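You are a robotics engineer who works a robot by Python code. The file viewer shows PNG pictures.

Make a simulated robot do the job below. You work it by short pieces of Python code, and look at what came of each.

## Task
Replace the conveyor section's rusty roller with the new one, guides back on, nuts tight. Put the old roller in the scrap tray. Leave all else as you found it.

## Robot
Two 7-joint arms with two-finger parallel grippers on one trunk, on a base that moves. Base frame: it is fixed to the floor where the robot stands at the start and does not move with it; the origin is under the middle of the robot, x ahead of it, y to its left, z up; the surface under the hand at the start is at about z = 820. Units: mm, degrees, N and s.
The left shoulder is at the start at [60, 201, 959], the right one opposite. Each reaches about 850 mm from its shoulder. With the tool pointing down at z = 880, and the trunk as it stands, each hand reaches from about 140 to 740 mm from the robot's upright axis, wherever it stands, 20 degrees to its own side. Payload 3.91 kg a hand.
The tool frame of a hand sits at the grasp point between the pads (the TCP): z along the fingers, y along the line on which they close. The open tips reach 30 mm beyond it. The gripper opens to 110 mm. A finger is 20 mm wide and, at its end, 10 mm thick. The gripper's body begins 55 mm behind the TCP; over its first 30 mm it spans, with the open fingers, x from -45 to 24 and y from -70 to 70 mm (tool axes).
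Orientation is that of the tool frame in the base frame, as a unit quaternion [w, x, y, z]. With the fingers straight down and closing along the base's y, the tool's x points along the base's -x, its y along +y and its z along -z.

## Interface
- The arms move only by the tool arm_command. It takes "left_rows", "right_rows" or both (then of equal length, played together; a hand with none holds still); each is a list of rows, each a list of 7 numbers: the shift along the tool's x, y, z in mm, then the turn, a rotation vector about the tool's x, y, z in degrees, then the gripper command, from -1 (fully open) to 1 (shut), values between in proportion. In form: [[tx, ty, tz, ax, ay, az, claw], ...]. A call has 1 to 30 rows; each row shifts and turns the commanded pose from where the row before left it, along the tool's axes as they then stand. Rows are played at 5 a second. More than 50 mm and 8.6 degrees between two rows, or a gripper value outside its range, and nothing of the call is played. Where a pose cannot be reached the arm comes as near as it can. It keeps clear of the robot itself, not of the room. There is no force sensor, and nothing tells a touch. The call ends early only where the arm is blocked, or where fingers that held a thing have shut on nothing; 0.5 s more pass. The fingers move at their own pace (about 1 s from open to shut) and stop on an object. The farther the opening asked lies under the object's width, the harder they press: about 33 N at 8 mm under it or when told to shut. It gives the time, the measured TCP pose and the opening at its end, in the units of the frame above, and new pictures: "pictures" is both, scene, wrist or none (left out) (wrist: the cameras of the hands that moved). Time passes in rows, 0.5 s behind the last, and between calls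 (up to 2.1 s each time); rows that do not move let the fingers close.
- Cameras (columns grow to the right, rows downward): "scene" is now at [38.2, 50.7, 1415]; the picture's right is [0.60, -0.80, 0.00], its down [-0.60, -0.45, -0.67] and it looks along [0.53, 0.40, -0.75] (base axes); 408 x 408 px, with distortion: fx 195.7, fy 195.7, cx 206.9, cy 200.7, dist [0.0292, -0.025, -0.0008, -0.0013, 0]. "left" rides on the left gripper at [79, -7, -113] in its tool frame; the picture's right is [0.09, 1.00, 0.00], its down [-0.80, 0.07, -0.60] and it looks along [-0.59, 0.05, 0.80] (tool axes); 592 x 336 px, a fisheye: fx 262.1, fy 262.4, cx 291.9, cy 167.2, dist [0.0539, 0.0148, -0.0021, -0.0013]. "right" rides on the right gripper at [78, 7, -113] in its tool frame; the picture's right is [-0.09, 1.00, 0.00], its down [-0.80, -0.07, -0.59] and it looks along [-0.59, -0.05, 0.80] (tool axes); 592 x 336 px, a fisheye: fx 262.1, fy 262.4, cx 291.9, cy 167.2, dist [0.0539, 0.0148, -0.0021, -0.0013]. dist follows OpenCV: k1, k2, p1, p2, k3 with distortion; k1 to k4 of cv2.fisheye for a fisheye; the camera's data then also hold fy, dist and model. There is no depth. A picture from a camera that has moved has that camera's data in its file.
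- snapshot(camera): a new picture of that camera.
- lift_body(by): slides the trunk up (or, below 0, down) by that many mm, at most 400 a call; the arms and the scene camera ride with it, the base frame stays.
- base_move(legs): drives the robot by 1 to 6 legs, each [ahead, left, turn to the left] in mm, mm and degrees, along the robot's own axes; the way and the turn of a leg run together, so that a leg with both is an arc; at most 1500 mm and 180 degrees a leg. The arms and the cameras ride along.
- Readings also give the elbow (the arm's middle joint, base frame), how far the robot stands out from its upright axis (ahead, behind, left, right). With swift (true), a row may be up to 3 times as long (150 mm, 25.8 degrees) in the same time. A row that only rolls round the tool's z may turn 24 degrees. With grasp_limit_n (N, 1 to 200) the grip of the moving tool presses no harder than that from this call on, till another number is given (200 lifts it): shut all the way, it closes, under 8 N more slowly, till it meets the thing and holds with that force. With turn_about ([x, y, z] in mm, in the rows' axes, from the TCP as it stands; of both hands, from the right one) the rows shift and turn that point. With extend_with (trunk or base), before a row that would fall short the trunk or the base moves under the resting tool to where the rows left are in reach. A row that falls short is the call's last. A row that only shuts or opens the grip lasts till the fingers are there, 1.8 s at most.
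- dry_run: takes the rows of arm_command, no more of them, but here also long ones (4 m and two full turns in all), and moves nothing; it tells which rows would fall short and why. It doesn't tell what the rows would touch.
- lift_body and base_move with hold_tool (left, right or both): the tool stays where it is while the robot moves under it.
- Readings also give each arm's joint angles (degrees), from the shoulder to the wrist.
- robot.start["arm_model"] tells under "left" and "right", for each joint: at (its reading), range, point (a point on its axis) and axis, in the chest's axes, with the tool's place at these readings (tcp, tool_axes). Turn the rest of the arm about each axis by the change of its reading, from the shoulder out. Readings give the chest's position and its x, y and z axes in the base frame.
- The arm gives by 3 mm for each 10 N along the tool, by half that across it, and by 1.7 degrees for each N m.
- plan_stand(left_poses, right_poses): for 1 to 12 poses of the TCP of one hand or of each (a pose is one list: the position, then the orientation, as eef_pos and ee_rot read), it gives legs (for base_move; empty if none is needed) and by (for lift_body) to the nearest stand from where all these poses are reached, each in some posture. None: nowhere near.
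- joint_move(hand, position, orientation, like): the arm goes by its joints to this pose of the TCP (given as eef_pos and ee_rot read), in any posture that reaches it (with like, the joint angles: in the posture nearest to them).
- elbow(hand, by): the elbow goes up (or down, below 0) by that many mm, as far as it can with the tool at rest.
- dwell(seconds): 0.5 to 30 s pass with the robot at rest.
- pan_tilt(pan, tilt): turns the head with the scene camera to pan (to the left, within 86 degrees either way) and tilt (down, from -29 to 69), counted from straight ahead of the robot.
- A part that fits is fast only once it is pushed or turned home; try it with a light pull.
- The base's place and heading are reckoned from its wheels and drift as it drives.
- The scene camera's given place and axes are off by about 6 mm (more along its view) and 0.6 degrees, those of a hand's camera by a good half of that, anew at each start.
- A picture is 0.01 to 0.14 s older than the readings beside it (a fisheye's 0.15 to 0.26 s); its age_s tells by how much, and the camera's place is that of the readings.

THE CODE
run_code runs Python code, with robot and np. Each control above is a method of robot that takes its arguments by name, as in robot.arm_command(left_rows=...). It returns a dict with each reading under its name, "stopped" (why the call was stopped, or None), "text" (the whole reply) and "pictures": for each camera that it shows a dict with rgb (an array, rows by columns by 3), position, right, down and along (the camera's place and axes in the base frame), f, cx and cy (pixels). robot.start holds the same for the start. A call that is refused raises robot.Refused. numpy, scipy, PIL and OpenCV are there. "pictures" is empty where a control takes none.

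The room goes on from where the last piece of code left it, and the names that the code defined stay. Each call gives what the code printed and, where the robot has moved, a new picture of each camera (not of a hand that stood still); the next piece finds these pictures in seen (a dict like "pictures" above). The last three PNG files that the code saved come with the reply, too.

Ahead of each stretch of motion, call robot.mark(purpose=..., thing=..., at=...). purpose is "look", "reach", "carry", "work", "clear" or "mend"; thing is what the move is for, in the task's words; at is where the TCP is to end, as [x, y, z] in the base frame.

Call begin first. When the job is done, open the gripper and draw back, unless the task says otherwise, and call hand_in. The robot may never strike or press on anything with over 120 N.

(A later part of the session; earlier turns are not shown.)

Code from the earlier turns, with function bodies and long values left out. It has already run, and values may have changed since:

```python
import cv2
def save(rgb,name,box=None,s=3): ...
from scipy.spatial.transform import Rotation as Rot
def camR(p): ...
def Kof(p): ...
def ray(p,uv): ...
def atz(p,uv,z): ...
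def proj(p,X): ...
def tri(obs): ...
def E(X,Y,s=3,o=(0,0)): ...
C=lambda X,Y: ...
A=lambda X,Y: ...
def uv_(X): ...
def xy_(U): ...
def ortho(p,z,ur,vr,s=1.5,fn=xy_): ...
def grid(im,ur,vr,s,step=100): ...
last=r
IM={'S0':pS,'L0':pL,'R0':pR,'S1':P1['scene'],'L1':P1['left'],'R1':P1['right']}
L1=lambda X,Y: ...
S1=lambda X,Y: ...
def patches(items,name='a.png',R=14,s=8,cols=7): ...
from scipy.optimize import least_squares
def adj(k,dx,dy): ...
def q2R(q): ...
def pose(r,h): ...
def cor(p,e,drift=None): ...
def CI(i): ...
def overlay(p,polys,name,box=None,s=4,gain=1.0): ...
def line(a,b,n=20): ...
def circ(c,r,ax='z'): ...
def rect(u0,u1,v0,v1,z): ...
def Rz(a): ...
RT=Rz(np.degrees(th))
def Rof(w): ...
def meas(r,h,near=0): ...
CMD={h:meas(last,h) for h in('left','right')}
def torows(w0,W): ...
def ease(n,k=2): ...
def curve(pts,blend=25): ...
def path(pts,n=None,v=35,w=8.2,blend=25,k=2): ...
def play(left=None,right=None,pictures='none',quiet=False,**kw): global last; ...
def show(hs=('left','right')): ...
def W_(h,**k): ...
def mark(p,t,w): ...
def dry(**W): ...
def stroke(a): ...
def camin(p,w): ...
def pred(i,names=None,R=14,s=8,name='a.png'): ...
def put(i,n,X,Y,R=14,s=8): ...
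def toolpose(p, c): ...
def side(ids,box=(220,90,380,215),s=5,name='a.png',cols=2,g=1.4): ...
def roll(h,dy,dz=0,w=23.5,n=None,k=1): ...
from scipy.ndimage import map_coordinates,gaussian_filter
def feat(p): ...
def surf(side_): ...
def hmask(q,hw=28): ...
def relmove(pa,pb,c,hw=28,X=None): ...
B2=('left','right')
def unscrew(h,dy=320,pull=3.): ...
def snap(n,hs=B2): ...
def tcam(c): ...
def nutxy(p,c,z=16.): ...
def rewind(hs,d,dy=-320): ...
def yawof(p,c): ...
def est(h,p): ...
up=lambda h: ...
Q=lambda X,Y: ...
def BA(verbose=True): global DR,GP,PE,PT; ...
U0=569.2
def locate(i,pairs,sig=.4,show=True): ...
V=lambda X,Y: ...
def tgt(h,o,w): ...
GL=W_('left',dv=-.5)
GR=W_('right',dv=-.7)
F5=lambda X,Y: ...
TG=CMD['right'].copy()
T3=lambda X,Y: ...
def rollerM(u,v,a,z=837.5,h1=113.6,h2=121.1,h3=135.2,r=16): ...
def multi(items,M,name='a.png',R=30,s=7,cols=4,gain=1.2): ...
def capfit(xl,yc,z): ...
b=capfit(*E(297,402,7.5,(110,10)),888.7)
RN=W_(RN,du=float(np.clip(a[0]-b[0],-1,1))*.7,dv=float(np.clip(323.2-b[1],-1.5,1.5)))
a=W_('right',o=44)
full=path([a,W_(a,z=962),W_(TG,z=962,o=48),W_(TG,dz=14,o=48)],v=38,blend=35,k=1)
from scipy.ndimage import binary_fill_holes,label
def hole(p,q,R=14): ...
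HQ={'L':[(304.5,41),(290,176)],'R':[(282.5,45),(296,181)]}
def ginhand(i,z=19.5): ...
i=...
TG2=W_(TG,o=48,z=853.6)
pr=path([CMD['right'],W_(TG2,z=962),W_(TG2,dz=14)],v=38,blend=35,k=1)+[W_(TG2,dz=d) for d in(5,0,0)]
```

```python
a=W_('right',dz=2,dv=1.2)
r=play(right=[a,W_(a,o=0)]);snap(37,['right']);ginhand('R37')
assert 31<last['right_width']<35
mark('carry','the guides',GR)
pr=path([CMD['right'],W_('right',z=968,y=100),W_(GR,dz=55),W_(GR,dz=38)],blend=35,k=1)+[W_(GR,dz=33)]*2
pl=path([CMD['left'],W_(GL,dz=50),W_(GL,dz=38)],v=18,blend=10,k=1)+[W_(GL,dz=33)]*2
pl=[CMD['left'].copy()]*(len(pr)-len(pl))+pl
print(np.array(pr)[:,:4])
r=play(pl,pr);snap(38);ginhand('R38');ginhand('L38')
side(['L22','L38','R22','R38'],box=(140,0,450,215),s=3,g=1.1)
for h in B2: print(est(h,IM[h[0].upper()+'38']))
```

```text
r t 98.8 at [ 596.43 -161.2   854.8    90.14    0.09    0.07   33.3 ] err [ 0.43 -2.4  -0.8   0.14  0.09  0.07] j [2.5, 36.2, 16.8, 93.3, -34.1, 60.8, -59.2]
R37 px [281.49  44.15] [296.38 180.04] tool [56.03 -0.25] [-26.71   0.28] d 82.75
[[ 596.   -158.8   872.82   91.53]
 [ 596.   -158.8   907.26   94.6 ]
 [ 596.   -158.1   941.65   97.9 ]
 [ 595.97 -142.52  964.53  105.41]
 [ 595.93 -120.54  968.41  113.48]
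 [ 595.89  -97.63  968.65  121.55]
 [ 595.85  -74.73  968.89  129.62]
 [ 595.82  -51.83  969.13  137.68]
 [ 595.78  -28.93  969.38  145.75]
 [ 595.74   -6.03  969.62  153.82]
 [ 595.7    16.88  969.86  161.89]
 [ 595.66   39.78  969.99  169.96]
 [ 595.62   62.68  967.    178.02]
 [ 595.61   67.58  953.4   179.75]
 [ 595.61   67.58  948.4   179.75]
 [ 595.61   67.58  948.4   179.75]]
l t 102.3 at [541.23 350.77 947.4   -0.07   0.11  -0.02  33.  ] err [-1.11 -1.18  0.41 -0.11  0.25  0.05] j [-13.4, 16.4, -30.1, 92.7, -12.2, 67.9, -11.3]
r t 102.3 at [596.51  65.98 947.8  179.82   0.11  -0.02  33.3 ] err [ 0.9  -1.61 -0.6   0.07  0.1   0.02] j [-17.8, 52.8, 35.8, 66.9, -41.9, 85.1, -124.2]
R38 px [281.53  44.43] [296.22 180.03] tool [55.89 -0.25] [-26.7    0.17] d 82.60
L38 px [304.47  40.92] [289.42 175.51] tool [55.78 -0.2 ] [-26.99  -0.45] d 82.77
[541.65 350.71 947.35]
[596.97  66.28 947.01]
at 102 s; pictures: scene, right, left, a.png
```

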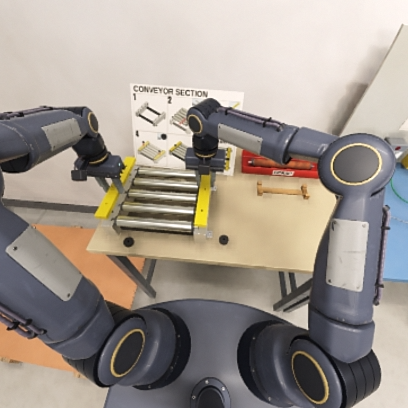

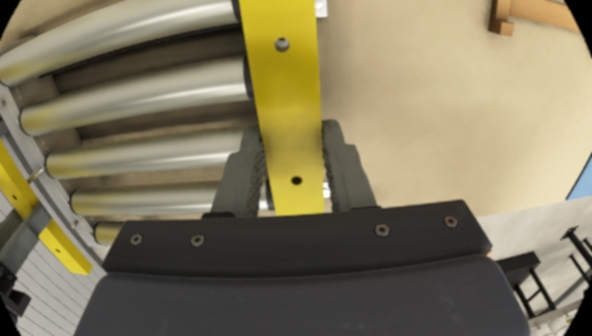

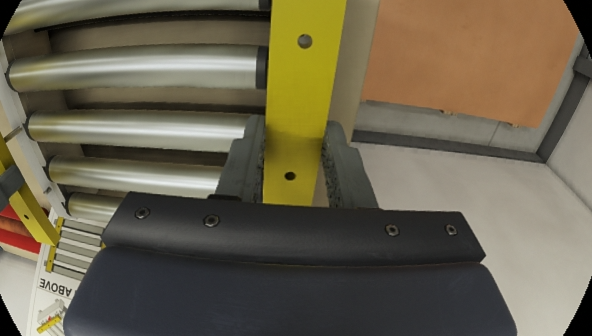

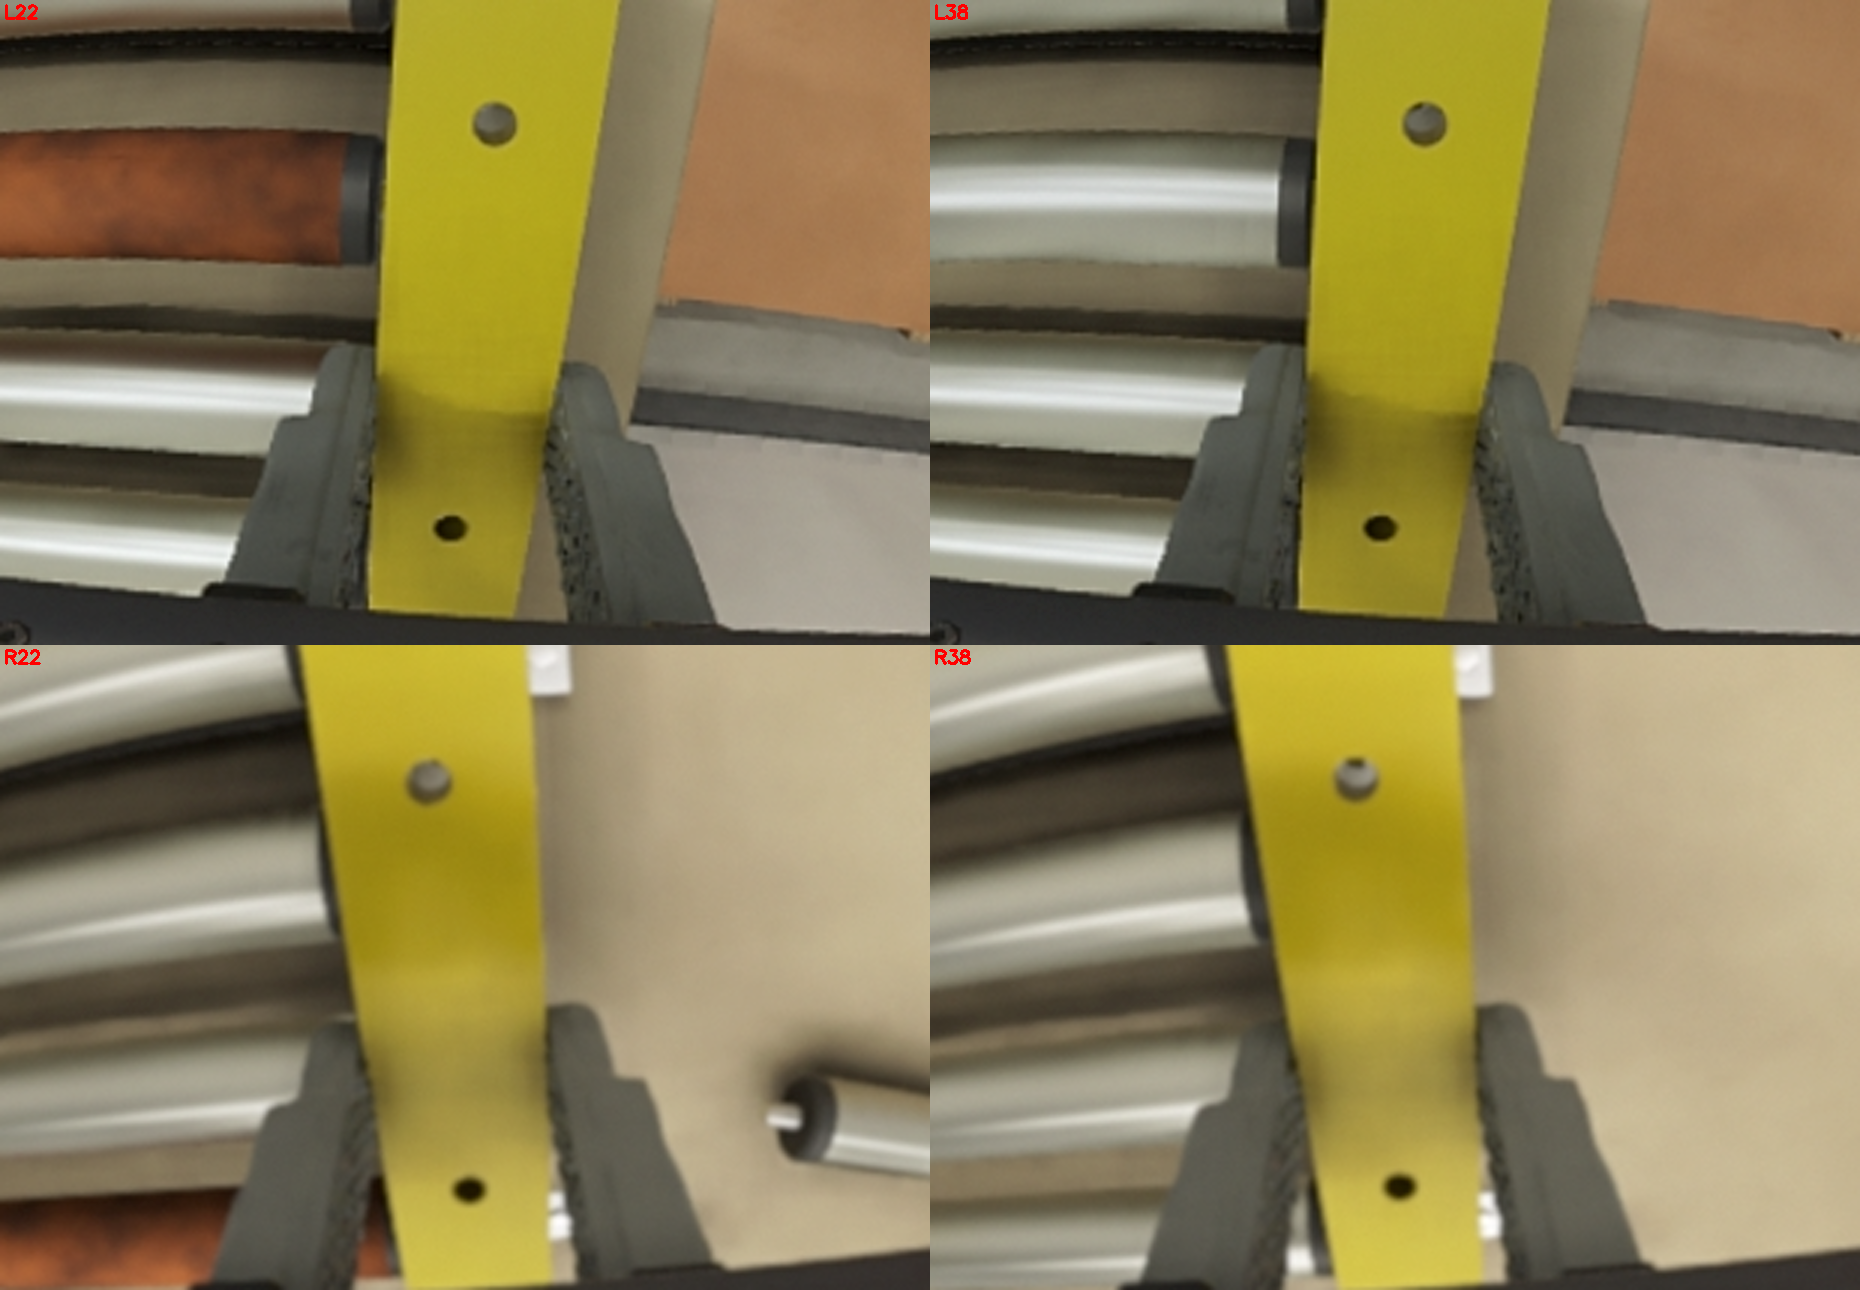

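```python
def cast(p,q):
    d=ray(p,q)@RT;o=uv_(p['position']);n=len(d);T=np.full(n,np.inf);ID=np.zeros(n,int)
    def upd(t,ok,i):
        m=ok&(t>0)&(t<T);T[m]=t[m];ID[m]=i
    with np.errstate(all='ignore'):
        upd(-o[2]/d[:,2],d[:,2]<-.3,1)
        def box(lo,hi,i):
            a=(np.array(lo)-o)/d;b=(np.array(hi)-o)/d;t0=np.minimum(a,b).max(1);t1=np.maximum(a,b).min(1);upd(t0,t0<t1,i)
        box([374,-440,800],[960,424,823],2);box([434,49.5,820],[704,85.3,882],3);box([434,333.3,820],[704,369.2,882],3)
        for k in range(-2,3):
            c=np.array([U0+54*k,876.5]);oo=o[[0,2]]-c;dd=d[:,[0,2]];a=(dd**2).sum(1);b=dd@oo;disc=b*b-a*(oo@oo-256);d2=b*b-a*(oo@oo-18.5**2)
            t=(-b-np.sqrt(np.maximum(disc,0)))/a;v=o[1]+t*d[:,1];upd(t,(d2>0)&(v>87)&(v<332),12+k)
    return (o+d*np.where(np.isfinite(T),T,3000)[:,None])@RT.T,ID
def rel(ia,ib,skip=(0,11),extra=None,guide=True,x0=(0,0,0),hw=32,dbg=False):
    c=ia[0];p=CI(ia);pb=IM[ib];yy,xx=np.mgrid[3:200,30:562];q=np.c_[xx.ravel(),yy.ravel()].astype(float)
    def bad(pp):
        t=pp['rgb'].astype(float);m=((t[...,2]<.42*t[...,1])&(t[...,1]>.7*t[...,0])&(t[...,1]>60)) if guide else np.zeros(t.shape[:2],bool)
        Y,X=np.mgrid[:336,:592];m|=~hmask(np.c_[X.ravel(),np.maximum(Y.ravel(),4)],hw).reshape(336,592)&(np.abs(X-293)<250)|(Y>186)
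        return cv2.dilate(m.astype(np.uint8),np.ones((7,7),np.uint8))>0
    def ft(pp):
        g=np.log(pp['rgb'].astype(float).mean(2)+15);gx=gaussian_filter(g,1,order=(0,1));gy=gaussian_filter(g,1,order=(1,0));n=np.sqrt(gaussian_filter(gx**2+gy**2,2)+.03**2);return gx/n,gy/n
    Fa,Fb=ft(p),ft(pb);X,ID=cast(p,q);qi=q.astype(int)
    m=~bad(p)[qi[:,1],qi[:,0]]&~np.isin(ID,skip)&(np.hypot(*Fa)[qi[:,1],qi[:,0]]>.35)
    if extra is not None: m&=extra(X@RT,q)
    X=X[m];q=q[m];t0=toolpose(p,c)[0]
    def pr(x): return proj(p,(X-t0-RT@x[:3])@Rot.from_rotvec(RT@np.radians(x[3:])).as_matrix()+t0)
    x=np.r_[x0,0,0,0]+.01;qb=np.round(pr(x)).astype(int);ok=(qb[:,1]>2)&(qb[:,1]<330)&(qb[:,0]>2)&(qb[:,0]<590);ok[ok]=~bad(pb)[qb[ok,1],qb[ok,0]];X=X[ok];q=q[ok]
    a=np.concatenate([map_coordinates(f,q.T[::-1],order=1) for f in Fa])
    f=lambda x:np.r_[(np.concatenate([map_coordinates(g,pr(x).T[::-1],order=1,mode='nearest') for g in Fb])-a)/.25,x[3:]/.1]
    s=least_squares(f,x,loss='cauchy',x_scale=[1,1,1,.2,.2,.2]);return s.x
nonew=lambda U,q:~((U[:,0]<560)&(U[:,1]<-10))
for c in'LR':
    print(c,'22->38',rel(c+'22',c+'38',extra=nonew),'20->21',rel(c+'20',c+'21',skip=(0,),x0=(0,0,14)),'20->22',rel(c+'20',c+'22',skip=(0,),x0=(0,0,33)),'19->20',rel(c+'19',c+'20',skip=(0,),hw=45))
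```

```text
L 22->38 [-0.07 -1.11 -0.3  -0.02  0.06  0.01] 20->21 [-0.65 -0.58 10.76  0.04  0.24  0.04] 20->22 [-0.9   0.42 32.48  0.09  0.11  0.02] 19->20 [-0.06 -0.05 -0.04 -0.12 -0.27 -0.02]
R 22->38 [ 0.91 -1.63  0.46 -0.22  0.09 -0.07] 20->21 [-0.31 -0.41 10.33 -0.12  0.01  0.04] 20->22 [ 0.2   0.36 32.91 -0.24  0.21  0.07] 19->20 [ 0.22 -0.73  0.22  0.44 -0.23 -0.01]
at 102 s; pictures: none, as the robot has not moved
```

```python
GL2=W_(GL,du=.8,dv=.3);GR2=W_(GR,du=-1.6,dv=1.25,dy=-.6)
mark('carry','the guides',GR2)
r=play([W_(GL2,dz=30)]*2,[W_(GR2,dz=30.5)]*2);snap(39)
for c in'LR': print(c,'22->39',rel(c+'22',c+'39',extra=nonew,x0=(0,0,-3)),'38->39',rel(c+'38',c+'39',skip=(0,),x0=(0,0,-3)))
```

```text
l t 103.2 at [541.99 350.8  945.9   -0.07   0.11  -0.02  33.  ] err [-1.15 -1.45  1.91 -0.11  0.25  0.05] j [-13.2, 16.7, -30.0, 92.7, -12.1, 67.5, -11.3]
r t 103.2 at [596.05  67.32 946.   179.35   0.11  -0.02  33.3 ] err [ 2.05 -1.51  0.1   0.2   0.1   0.02] j [-18.0, 52.8, 35.6, 67.4, -41.9, 84.7, -123.3]
L 22->39 [ 1.11 -1.16 -2.32 -0.02  0.02  0.04] 38->39 [ 1.18 -0.05 -2.    0.   -0.02  0.03]
R 22->39 [-1.   -0.04 -1.5  -0.3   0.24 -0.59] 38->39 [-1.92  1.49 -1.92 -0.05  0.13 -0.52]
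at 103 s; pictures: scene
```

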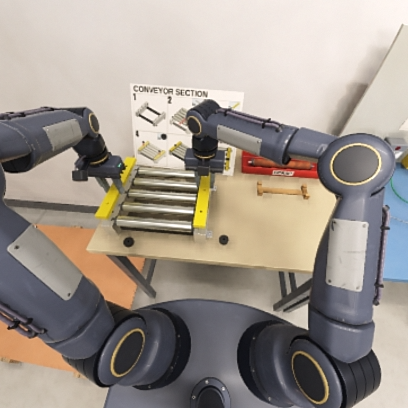

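```python
GL2=W_(GL2,dv=.3);GR2=W_(GR2,dv=-.1)
r=play([W_(GL2,dz=d) for d in(28,25.5,23,20.5,20.5)],[W_(GR2,dz=d) for d in(28,25.5,23,20.5,20.5)]);snap(40)
for c in'LR': print(c,'39->40',rel(c+'39',c+'40',skip=(0,),x0=(0,0,-8)));ginhand(c+'40')
side(['L40','R40'],box=(190,0,400,215),s=3.5,g=1.2)
```

```text
l t 104.2 at [540.73 351.7  935.9   -0.07   0.11  -0.02  33.  ] err [-2.41 -0.84  1.41 -0.11  0.25  0.05] j [-12.6, 17.3, -30.1, 93.8, -11.9, 65.8, -11.6]
r t 104.2 at [594.88  67.34 935.1  179.35   0.     0.    33.3 ] err [ 0.88 -1.39 -0.8   0.2  -0.01  0.05] j [-17.7, 53.5, 35.3, 68.2, -42.2, 83.5, -122.9]
L 39->40 [-0.48  0.73 -8.32  0.    0.01  0.  ]
L40 px [304.51  40.89] [289.48 175.54] tool [55.8  -0.18] [-27.    -0.41] d 82.80
R 39->40 [ 0.33 -0.1  -8.33  0.01 -0.07 -0.04]
R40 px [281.46  44.62] [296.24 180.04] tool [55.8  -0.29] [-26.71   0.19] d 82.51
at 104 s; pictures: scene, right, left, a.png
```

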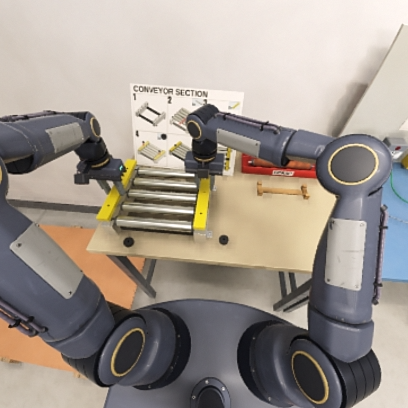

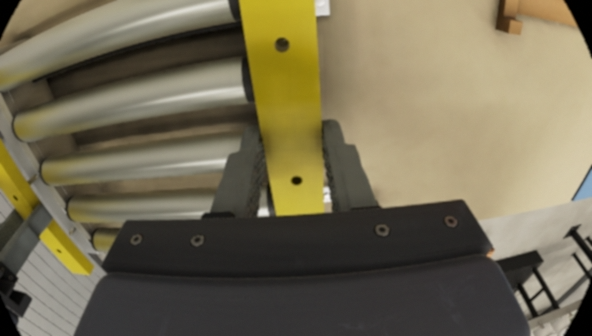

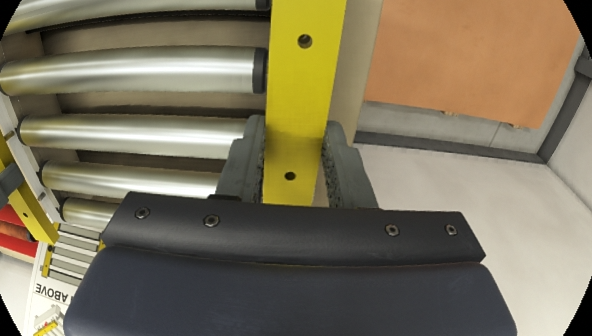

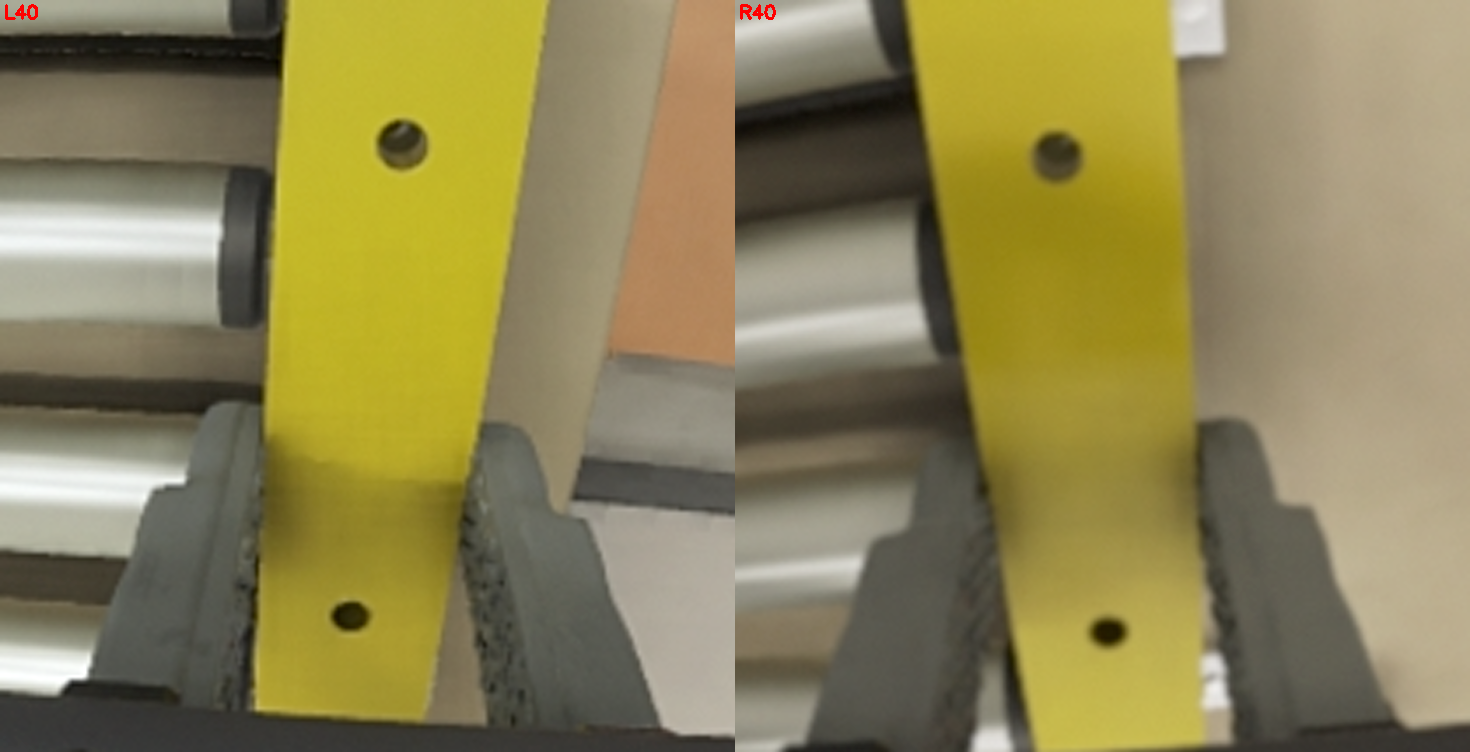

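```python
GL2=W_(GL2,dv=-.3)
zs=(17,13.5,10.5,8,5,2,-.5,-2,-2)
r=play([W_(GL2,dz=d) for d in zs],[W_(GR2,dz=d) for d in zs]);snap(41)
for c in'LR': print(c,'20->41',rel(c+'20',c+'41',extra=nonew));ginhand(c+'41')
side(['L20','R20','L41','R41'],box=(190,0,400,215),s=3.5,g=1.2)
```

```text
l t 106.1 at [541.7  350.59 914.1   -0.07   0.05  -0.36  33.  ] err [-1.44 -1.66  2.11 -0.11  0.19 -0.29] j [-11.4, 18.7, -30.0, 96.1, -11.3, 61.6, -12.1]
r t 106.1 at [594.38  67.43 914.4  179.37   0.02   0.11  33.3 ] err [ 0.37 -1.31  1.    0.22  0.01  0.16] j [-16.2, 55.0, 36.2, 70.1, -44.1, 81.3, -121.8]
L 20->41 [-0.61 -0.45 -0.08  0.02 -0.14 -0.01]
L41 px [304.51  40.78] [289.68 180.78] tool [55.85 -0.18] [-31.32   0.08] d 87.17
R 20->41 [-0.91  0.23  0.29 -0.28  0.29 -0.51]
R41 px [281.48  44.7 ] [296.93 185.45] tool [55.77 -0.28] [-31.22   0.28] d 86.98
at 106 s; pictures: scene, right, left, a.png
```

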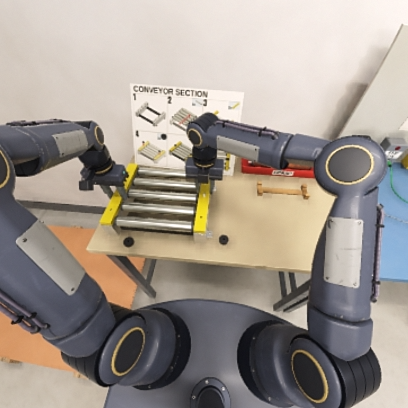

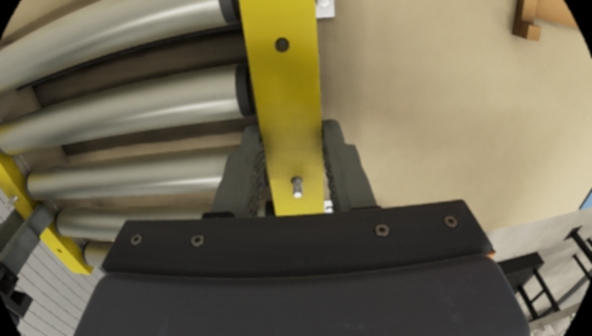

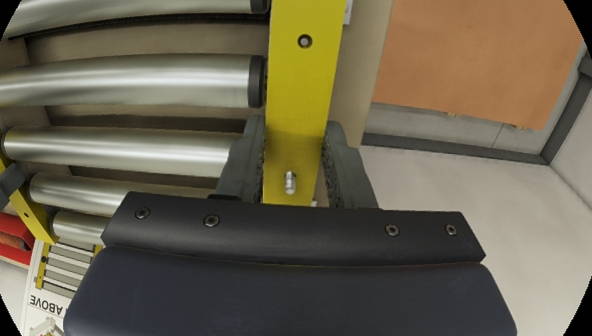

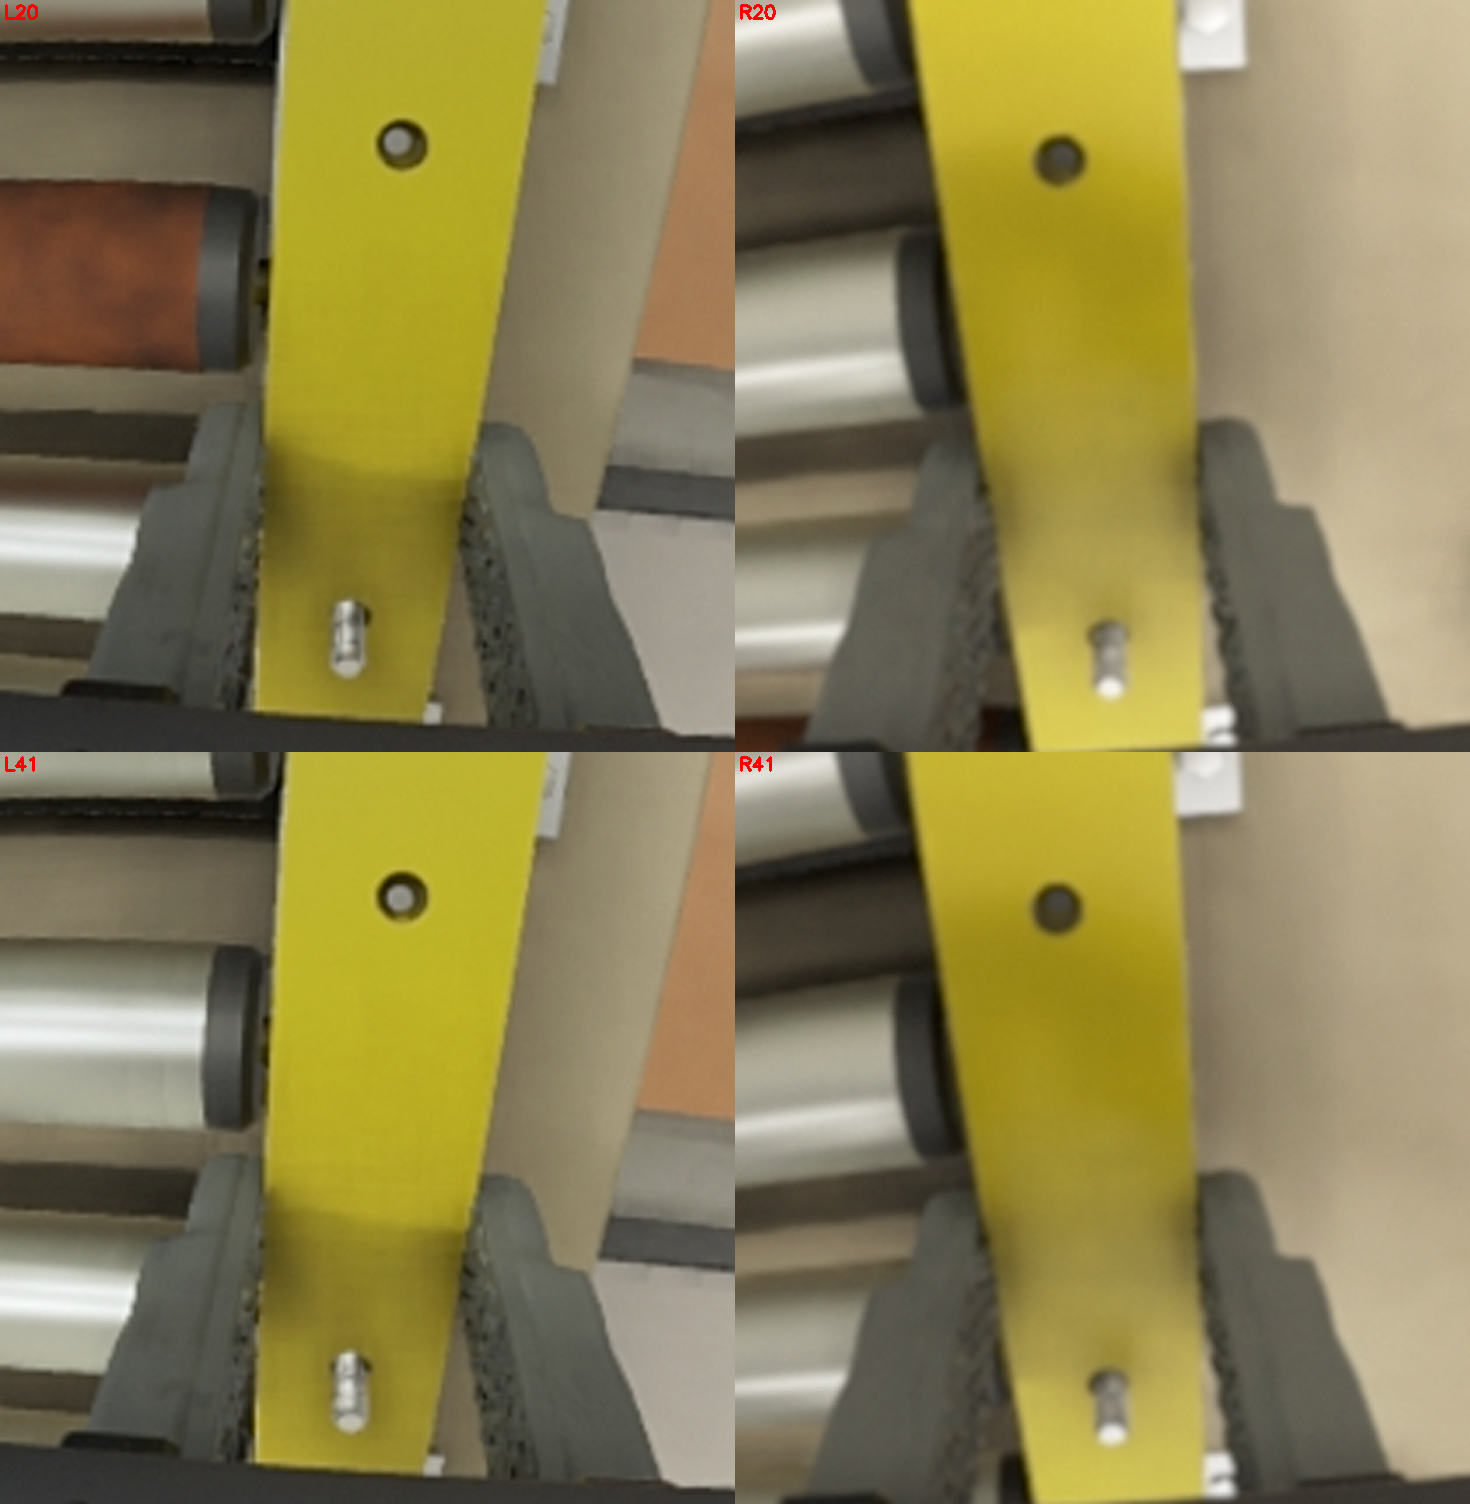

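```python
for i in['L4','L13','L17','R4','R13','R17']: print(i,nutxy(IM[i],i[0]))
PL=np.array([412.7,289.4,855.0,12,0,0,48.]);PR=np.array([446.8,-6,857.3,182,0,0,48.])
mark('clear','the guides',W_('right',z=958))
r=play([W_('left',o=48,dz=1)],[W_('right',o=48,dz=1)],quiet=True)
mark('reach','the nuts',PR)
pr=path([CMD['right'],W_('right',z=960),W_(PR,z=960),W_(PR,dz=14)],v=32,blend=20,k=1)
pl=path([CMD['left'],W_('left',z=955),W_(PL,z=955),W_(PL,dz=14)],n=len(pr),v=32,blend=20,k=1)
print(np.array(pl)[:,:3],np.array(pr)[:,:3],last['left_width'],last['right_width'])
r=play(pl+[W_(PL,dz=d) for d in(5,0,0)],pr+[W_(PR,dz=d) for d in(5,0,0)]);snap(42)
for h in B2: c=h[0].upper();print(est(h,IM[c+'42']),nutxy(IM[c+'42'],c))
side(['L42','R42'])
```

```text
L4 [-0.2 -0.4]
L13 [1.2 0. ]
L17 [ 0.  -0.6]
R4 [2.8 0. ]
R13 [1.8 0. ]
R17 [ 1.4 -2. ]
[[543.14 352.24 927.31]
 [535.17 348.41 952.7 ]
 [509.69 336.13 955.  ]
 [483.9  323.7  955.  ]
 [458.1  311.27 955.  ]
 [432.31 298.85 955.  ]
 [413.14 289.61 940.55]
 [412.7  289.4  911.94]
 [412.7  289.4  883.31]
 [412.7  289.4  869.  ]] [[594.01  68.73 930.19]
 [585.44  64.39 958.06]
 [557.52  50.21 960.  ]
 [529.35  35.91 960.  ]
 [501.19  21.61 960.  ]
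 [473.02   7.31 960.  ]
 [448.38  -5.2  950.04]
 [446.8   -6.   918.68]
 [446.8   -6.   887.09]
 [446.8   -6.   871.3 ]] 48.0 48.3
l t 109.8 at [409.94 289.28 853.7   11.97   0.34  -0.03  48.  ] err [-2.76 -0.12 -1.3  -0.03  0.34 -0.03] j [-18.1, 4.4, -29.6, 129.1, -25.1, 45.6, 18.0]
r t 109.8 at [448.43  -7.32 856.8  182.04   0.19  -0.26  48.3 ] err [ 1.63 -1.32 -0.5   0.04  0.19 -0.26] j [-8.2, 37.6, 37.3, 113.4, -43.9, 59.3, -109.1]
[410.58 289.97 853.91] [ 0.  -0.4]
[448.53  -6.43 856.75] [1. 0.]
at 110 s; pictures: scene, right, left, a.png
```

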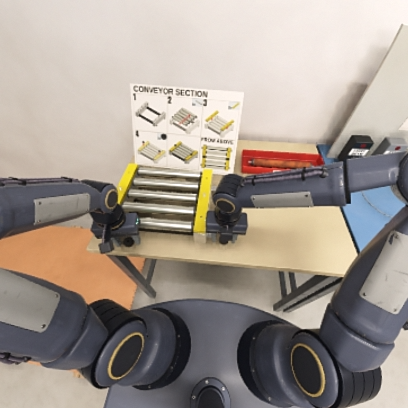

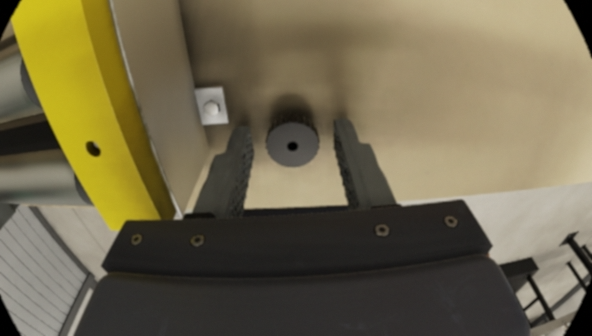

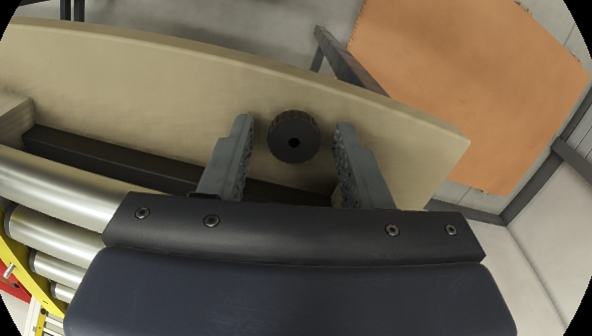

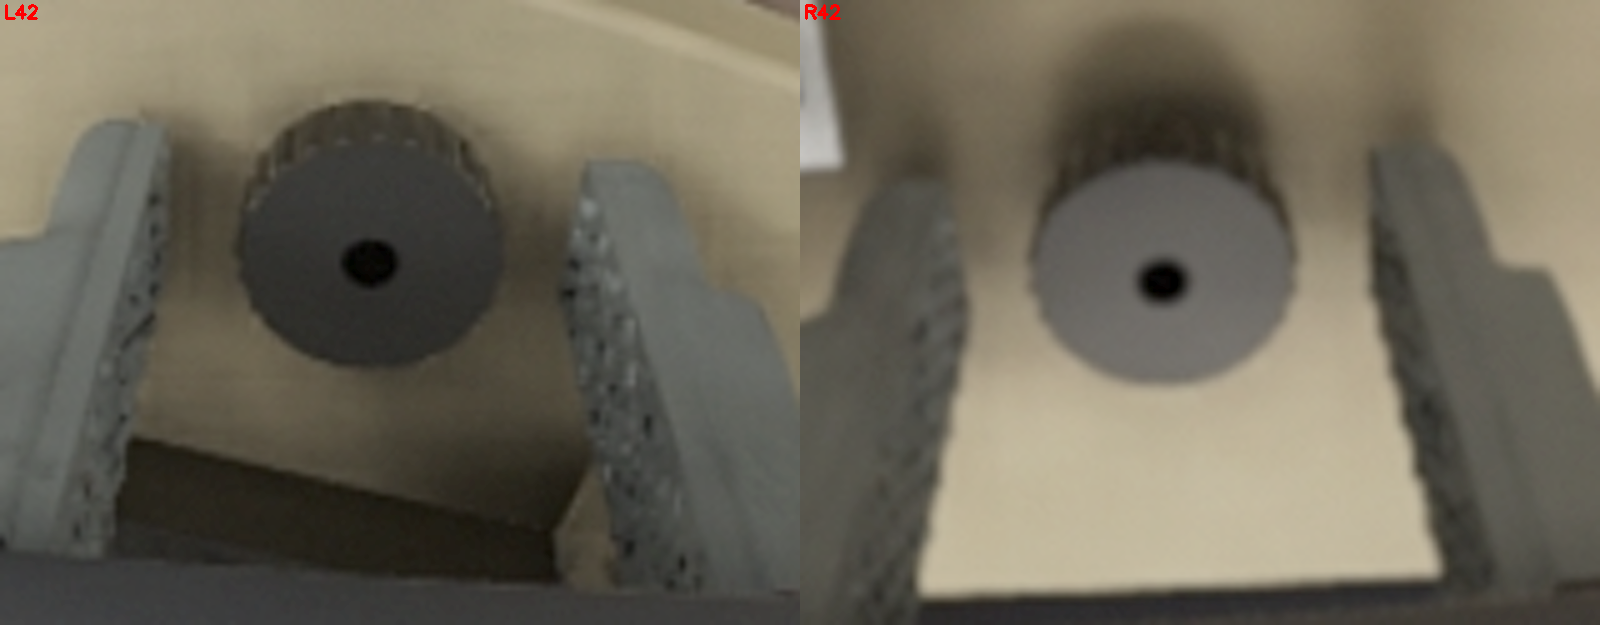

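```python
r=play([W_('left',o=0)],[W_('right',o=0)]);snap(43)
assert all(27<last[h+'_width']<32 for h in B2)
SL=np.array([570.6,352.0,929,160,0,0,0.]);SR=np.array([567.6,68.2,930,188,0,0,0.])
mark('carry','the nuts',SR)
pl=path([CMD['left'],W_('left',z=925,y=24),W_('left',z=990,y=55,du=10),W_(SL,z=990)],blend=35,k=1)
pr=path([CMD['right'],W_('right',z=990),W_(SR,z=990)],n=len(pl),blend=45,k=1)
print(np.array(pl)[:,:4])
r=play(pl+pl[-1:],pr+pr[-1:]);snap(44)
for h in B2: c=h[0].upper();print(est(h,IM[c+'44']),nutxy(IM[c+'43'],c),nutxy(IM[c+'44'],c))
side(['L44','R44'],box=(235,65,355,200),s=7)
```

```text
l t 111.0 at [411.67 289.05 853.8   11.83   0.12   0.11  29.8 ] err [-1.03 -0.35 -1.2  -0.17  0.12  0.11] j [-18.2, 4.4, -29.6, 129.0, -24.9, 46.0, 17.9]
r t 111.0 at [447.07  -7.23 856.9  182.04   0.09  -0.13  29.7 ] err [ 0.27 -1.23 -0.4   0.04  0.09 -0.13] j [-8.2, 37.5, 37.4, 113.3, -43.7, 59.5, -109.2]
[[412.7  289.4  871.92  14.9 ]
 [412.97 289.4  905.73  21.23]
 [414.64 289.4  932.59  29.16]
 [416.94 289.4  952.28  37.09]
 [420.23 289.81 967.63  45.02]
 [425.98 291.57 978.08  52.95]
 [433.67 294.38 984.81  60.88]
 [442.88 298.04 988.58  68.81]
 [453.36 302.38 989.92  76.74]
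 [464.49 307.09 990.    84.67]
 [475.66 311.81 990.    92.6 ]
 [486.83 316.54 990.   100.53]
 [498.   321.27 990.   108.46]
 [509.17 326.   990.   116.39]
 [520.34 330.73 990.   124.32]
 [531.51 335.45 990.   132.25]
 [542.68 340.18 990.   140.18]
 [553.85 344.91 990.   148.11]
 [565.02 349.64 990.   156.04]
 [570.6  352.   990.   160.  ]]
l t 115.7 at [569.09 350.03 991.6  159.89   0.25   0.03  29.8 ] err [-1.51 -1.97  1.6  -0.11  0.25  0.03] j [-18.4, 20.0, -35.6, 81.8, -8.4, 76.4, 146.4]
r t 115.7 at [567.51  67.36 989.4  187.91   0.2   -0.25  29.7 ] err [-0.09 -0.84 -0.6  -0.09  0.2  -0.25] j [-18.6, 48.6, 39.5, 68.6, -41.0, 89.5, -129.4]
[569.32 350.21 990.07] [-0.2 -0.2] [ 0.  -0.2]
[568.18  67.38 989.08] [-0.4  0. ] [-0.2  0. ]
at 116 s; pictures: scene, right, left, a.png
```

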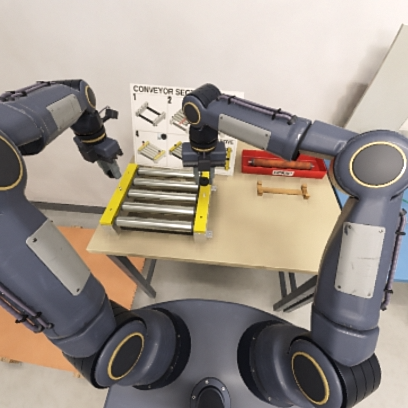

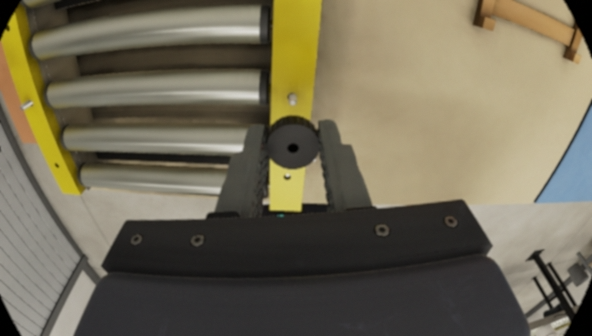

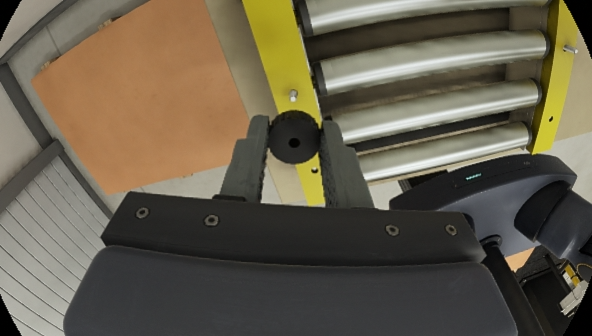

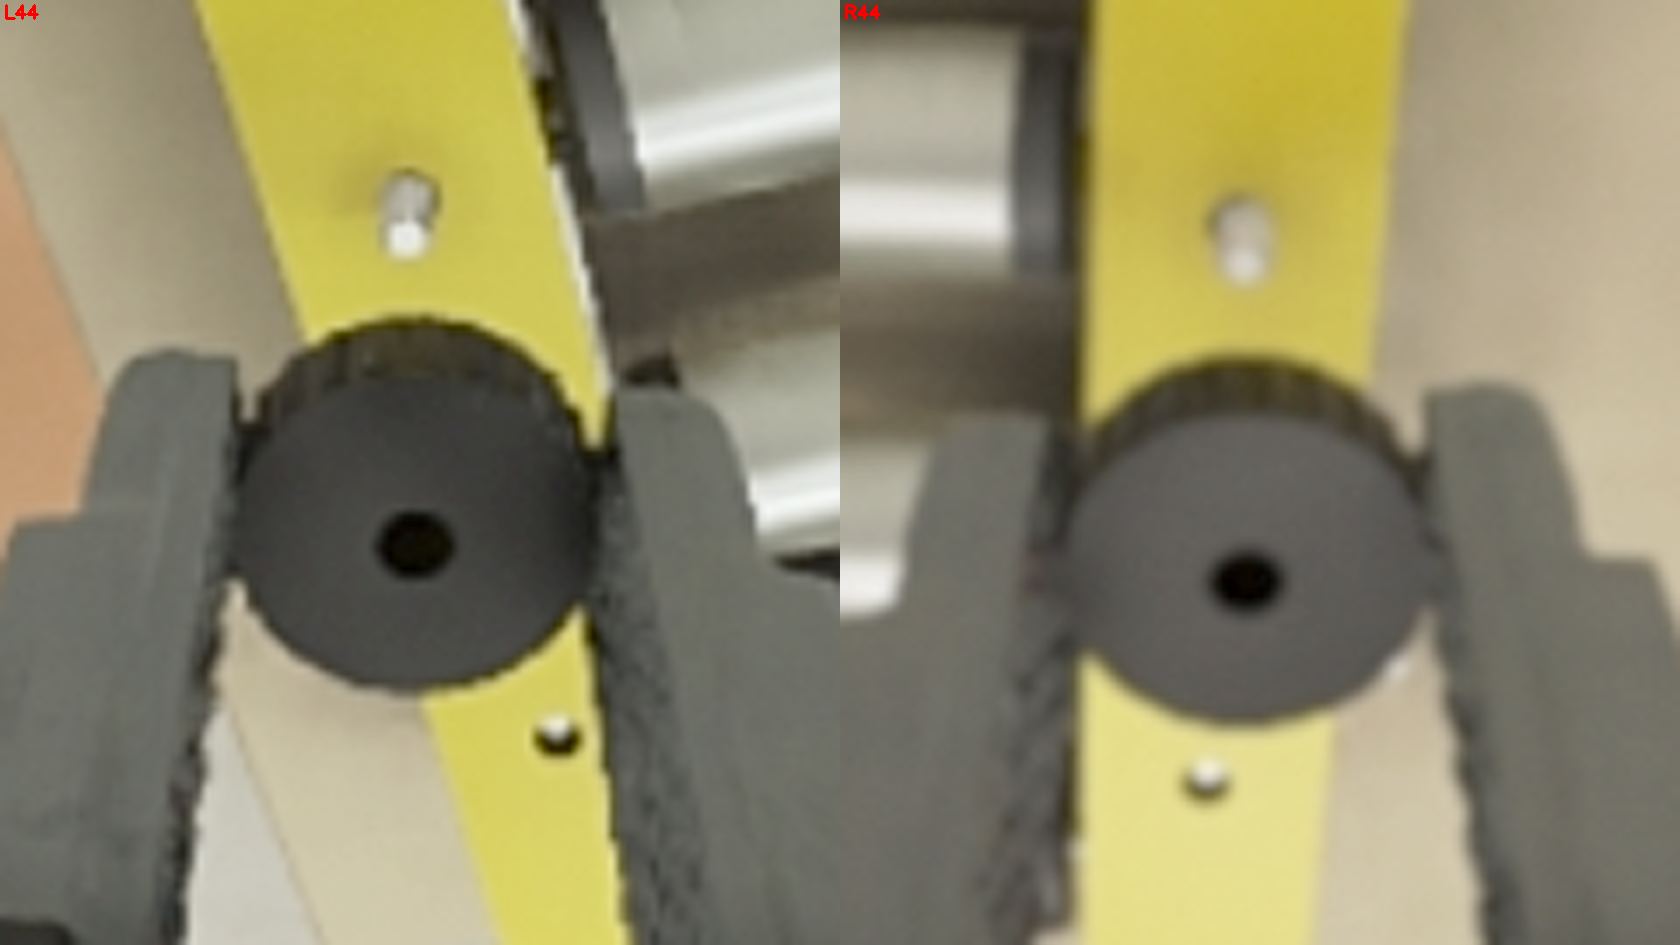

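```python
N7=lambda X,Y:E(X%840,Y,7,(235,65))
ZN={'L':14.8,'R':17.4};STQ={'L':N7(406,239),'R':N7(1244,264)};NQ={'L':N7(414,545),'R':N7(1247,581)}
oL=locate('L44',[([569.5,351.3,910],STQ['L']),([486.4,351.6,894.7],N7(557,736))])
oR=locate('R44',[([569.05,67.5,910],STQ['R']),([485.8,67.8,894.7],N7(1206,781))])
OFF={}
for c,h,o in(('L','left',oL),('R','right',oR)):
    k=tcam(c);zt=(o[2]+est(h,IM[c+'44'])[2])/2
    s=atz(k,STQ[c],zt-910);n=atz(k,NQ[c],ZN[c]);Rm=RT.T@Rof(CMD[h]);OFF[c]=Rm@(s-n)
    print(c,'stud',s,'nut',n,'move',OFF[c])
    a=rel(c+'15',c+'44',extra=nonew,guide=True,x0=(0,0,30));print('15->44',a)
    for ref,dz in(('14',22),('10',28)):
        best=relmove(IM[c+'10'],IM[c+'14'],c) if ref=='10' else None
    print('15 tool',uv_(toolpose(CI(c+'15'),c)[0]),'+',uv_(toolpose(CI(c+'15'),c)[0])+a[:3])
    M=[circ(uv_(toolpose(CI(c+'44'),c)[0]+toolpose(CI(c+'44'),c)[1]@(n+[0,0,dz])),rr) for dz,rr in((0,3),(0,15),(11,15))]
    overlay(CI(c+'44'),M,'a.png' if c=='L' else 'b.png',(255,100,335,175),10,2)
```

```text
L44 tool [568.33 350.52 989.15 159.79   0.26   0.06] res [ 0.1  0.2 -0.   0. ]
R44 tool [ 567.9    67.35  988.97 -172.      0.05   -0.06] res [-0.3  0.3  0.4 -0.2]
L stud [ 0.98 -0.86 79.61] nut [ 0.66 -0.36 14.8 ] move [  0.47   0.36 -64.81]
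15->44 [ 0.97 -1.02 31.13  0.14 -0.24 -0.22]
15 tool [567.73 351.89 958.61] + [568.7  350.87 989.74]
R stud [ 1.25  0.35 79.02] nut [-1.13  0.1  17.4 ] move [  2.4    0.08 -61.62]
15->44 [-0.51  2.17 29.14 -0.43  0.18 -0.19]
15 tool [569.15  66.08 959.92] + [568.64  68.24 989.06]
at 116 s; pictures: a.png, b.png
```

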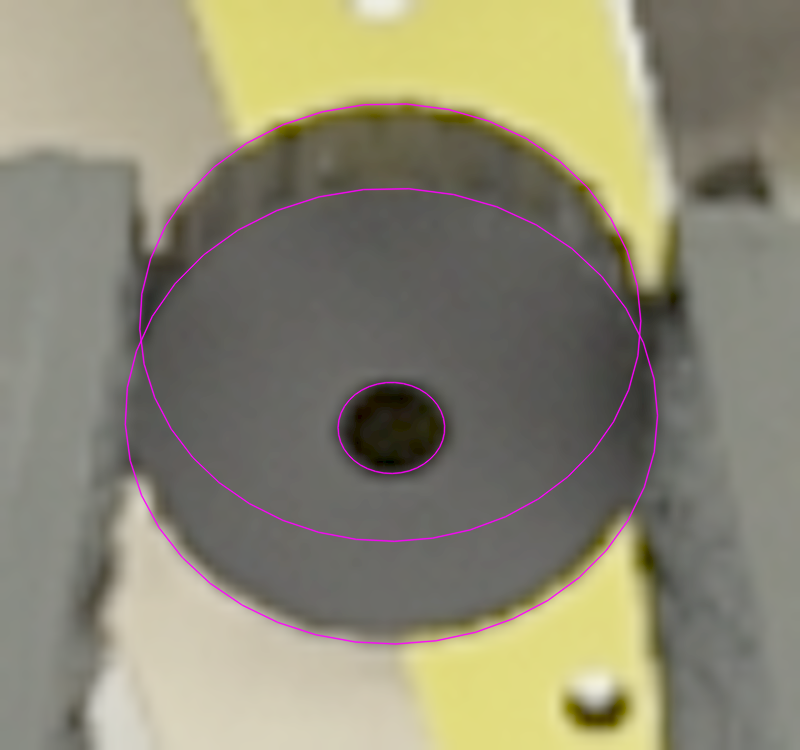

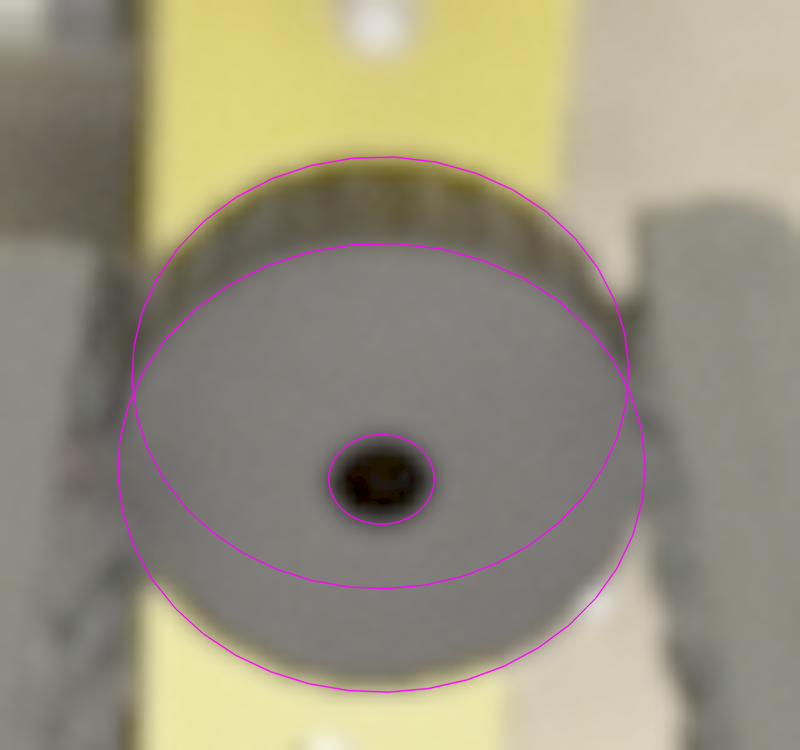

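```python
SL=W_(SL,du=.5,dv=.7);SR=W_(SR,du=2.0,dv=.1)
pl=path([CMD['left'],W_(SL,z=945.5)],v=16,k=1);pr=path([CMD['right'],W_(SR,z=948.8)],n=len(pl),v=16,k=1)
r=play(pl+pl[-1:],pr+pr[-1:]);snap(45)
def nutworld(i,ref='44',dz=0):
    c=i[0];a=rel(c+ref,i,skip=(0,),x0=(0,0,dz));t,Rm=toolpose(CI(c+ref),c);t=t+RT@a[:3];Rm=Rot.from_rotvec(RT@np.radians(a[3:])).as_matrix()@Rm
    n=atz(tcam(c),NQ[c],ZN[c]);print(i,'rel',a,'tcp',uv_(t),'nut bottom',uv_(t+Rm@(n+[0,0,17.3])))
for c,h,X in(('L','left',[486.4,351.6,894.7]),('R','right',[485.8,67.8,894.7])):
    nutworld(c+'45',dz=CMD[h][2]-990)
    q=hole(IM[c+'45'],proj(CI(c+'45'),xy_(X)),R=6);o=locate(c+'45',[(X,q)])
    t,Rm=toolpose(CI(c+'45'),c);print(q,'nut bottom',uv_(t+Rm@(atz(tcam(c),NQ[c],ZN[c])+[0,0,17.3])))
side(['L14','R14','L45','R45'])
```

```text
l t 117.0 at [570.03 351.38 945.9  159.89   0.25   0.03  29.8 ] err [-1.07 -1.32  0.4  -0.11  0.25  0.03] j [-16.1, 22.2, -35.6, 87.0, -7.2, 68.7, 145.4]
r t 117.0 at [570.74  66.57 947.9  187.91   0.2   -0.25  29.7 ] err [ 1.14 -1.73 -0.9  -0.09  0.2  -0.25] j [-16.2, 50.9, 39.9, 73.0, -43.4, 84.3, -127.5]
L45 rel [  0.29   1.37 -44.17  -0.02   0.21   0.03] tcp [568.62 351.89 944.97] nut bottom [569.22 352.13 912.87]
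L45 tool [569.6  351.86 945.23 159.73   0.26  -0.02] res [-0.   0.1]
[319.17 201.47] nut bottom [570.35 352.11 913.13]
R45 rel [  2.86  -0.78 -39.83   0.08   0.12  -0.07] tcp [570.76  66.57 949.14] nut bottom [569.61  66.4  914.44]
R45 tool [ 570.91   66.67  948.54 -171.9     0.11   -0.17] res [0.1 0.1]
[285.51 207.28] nut bottom [569.9   66.48 913.84]
at 117 s; pictures: scene, right, left, a.png
```

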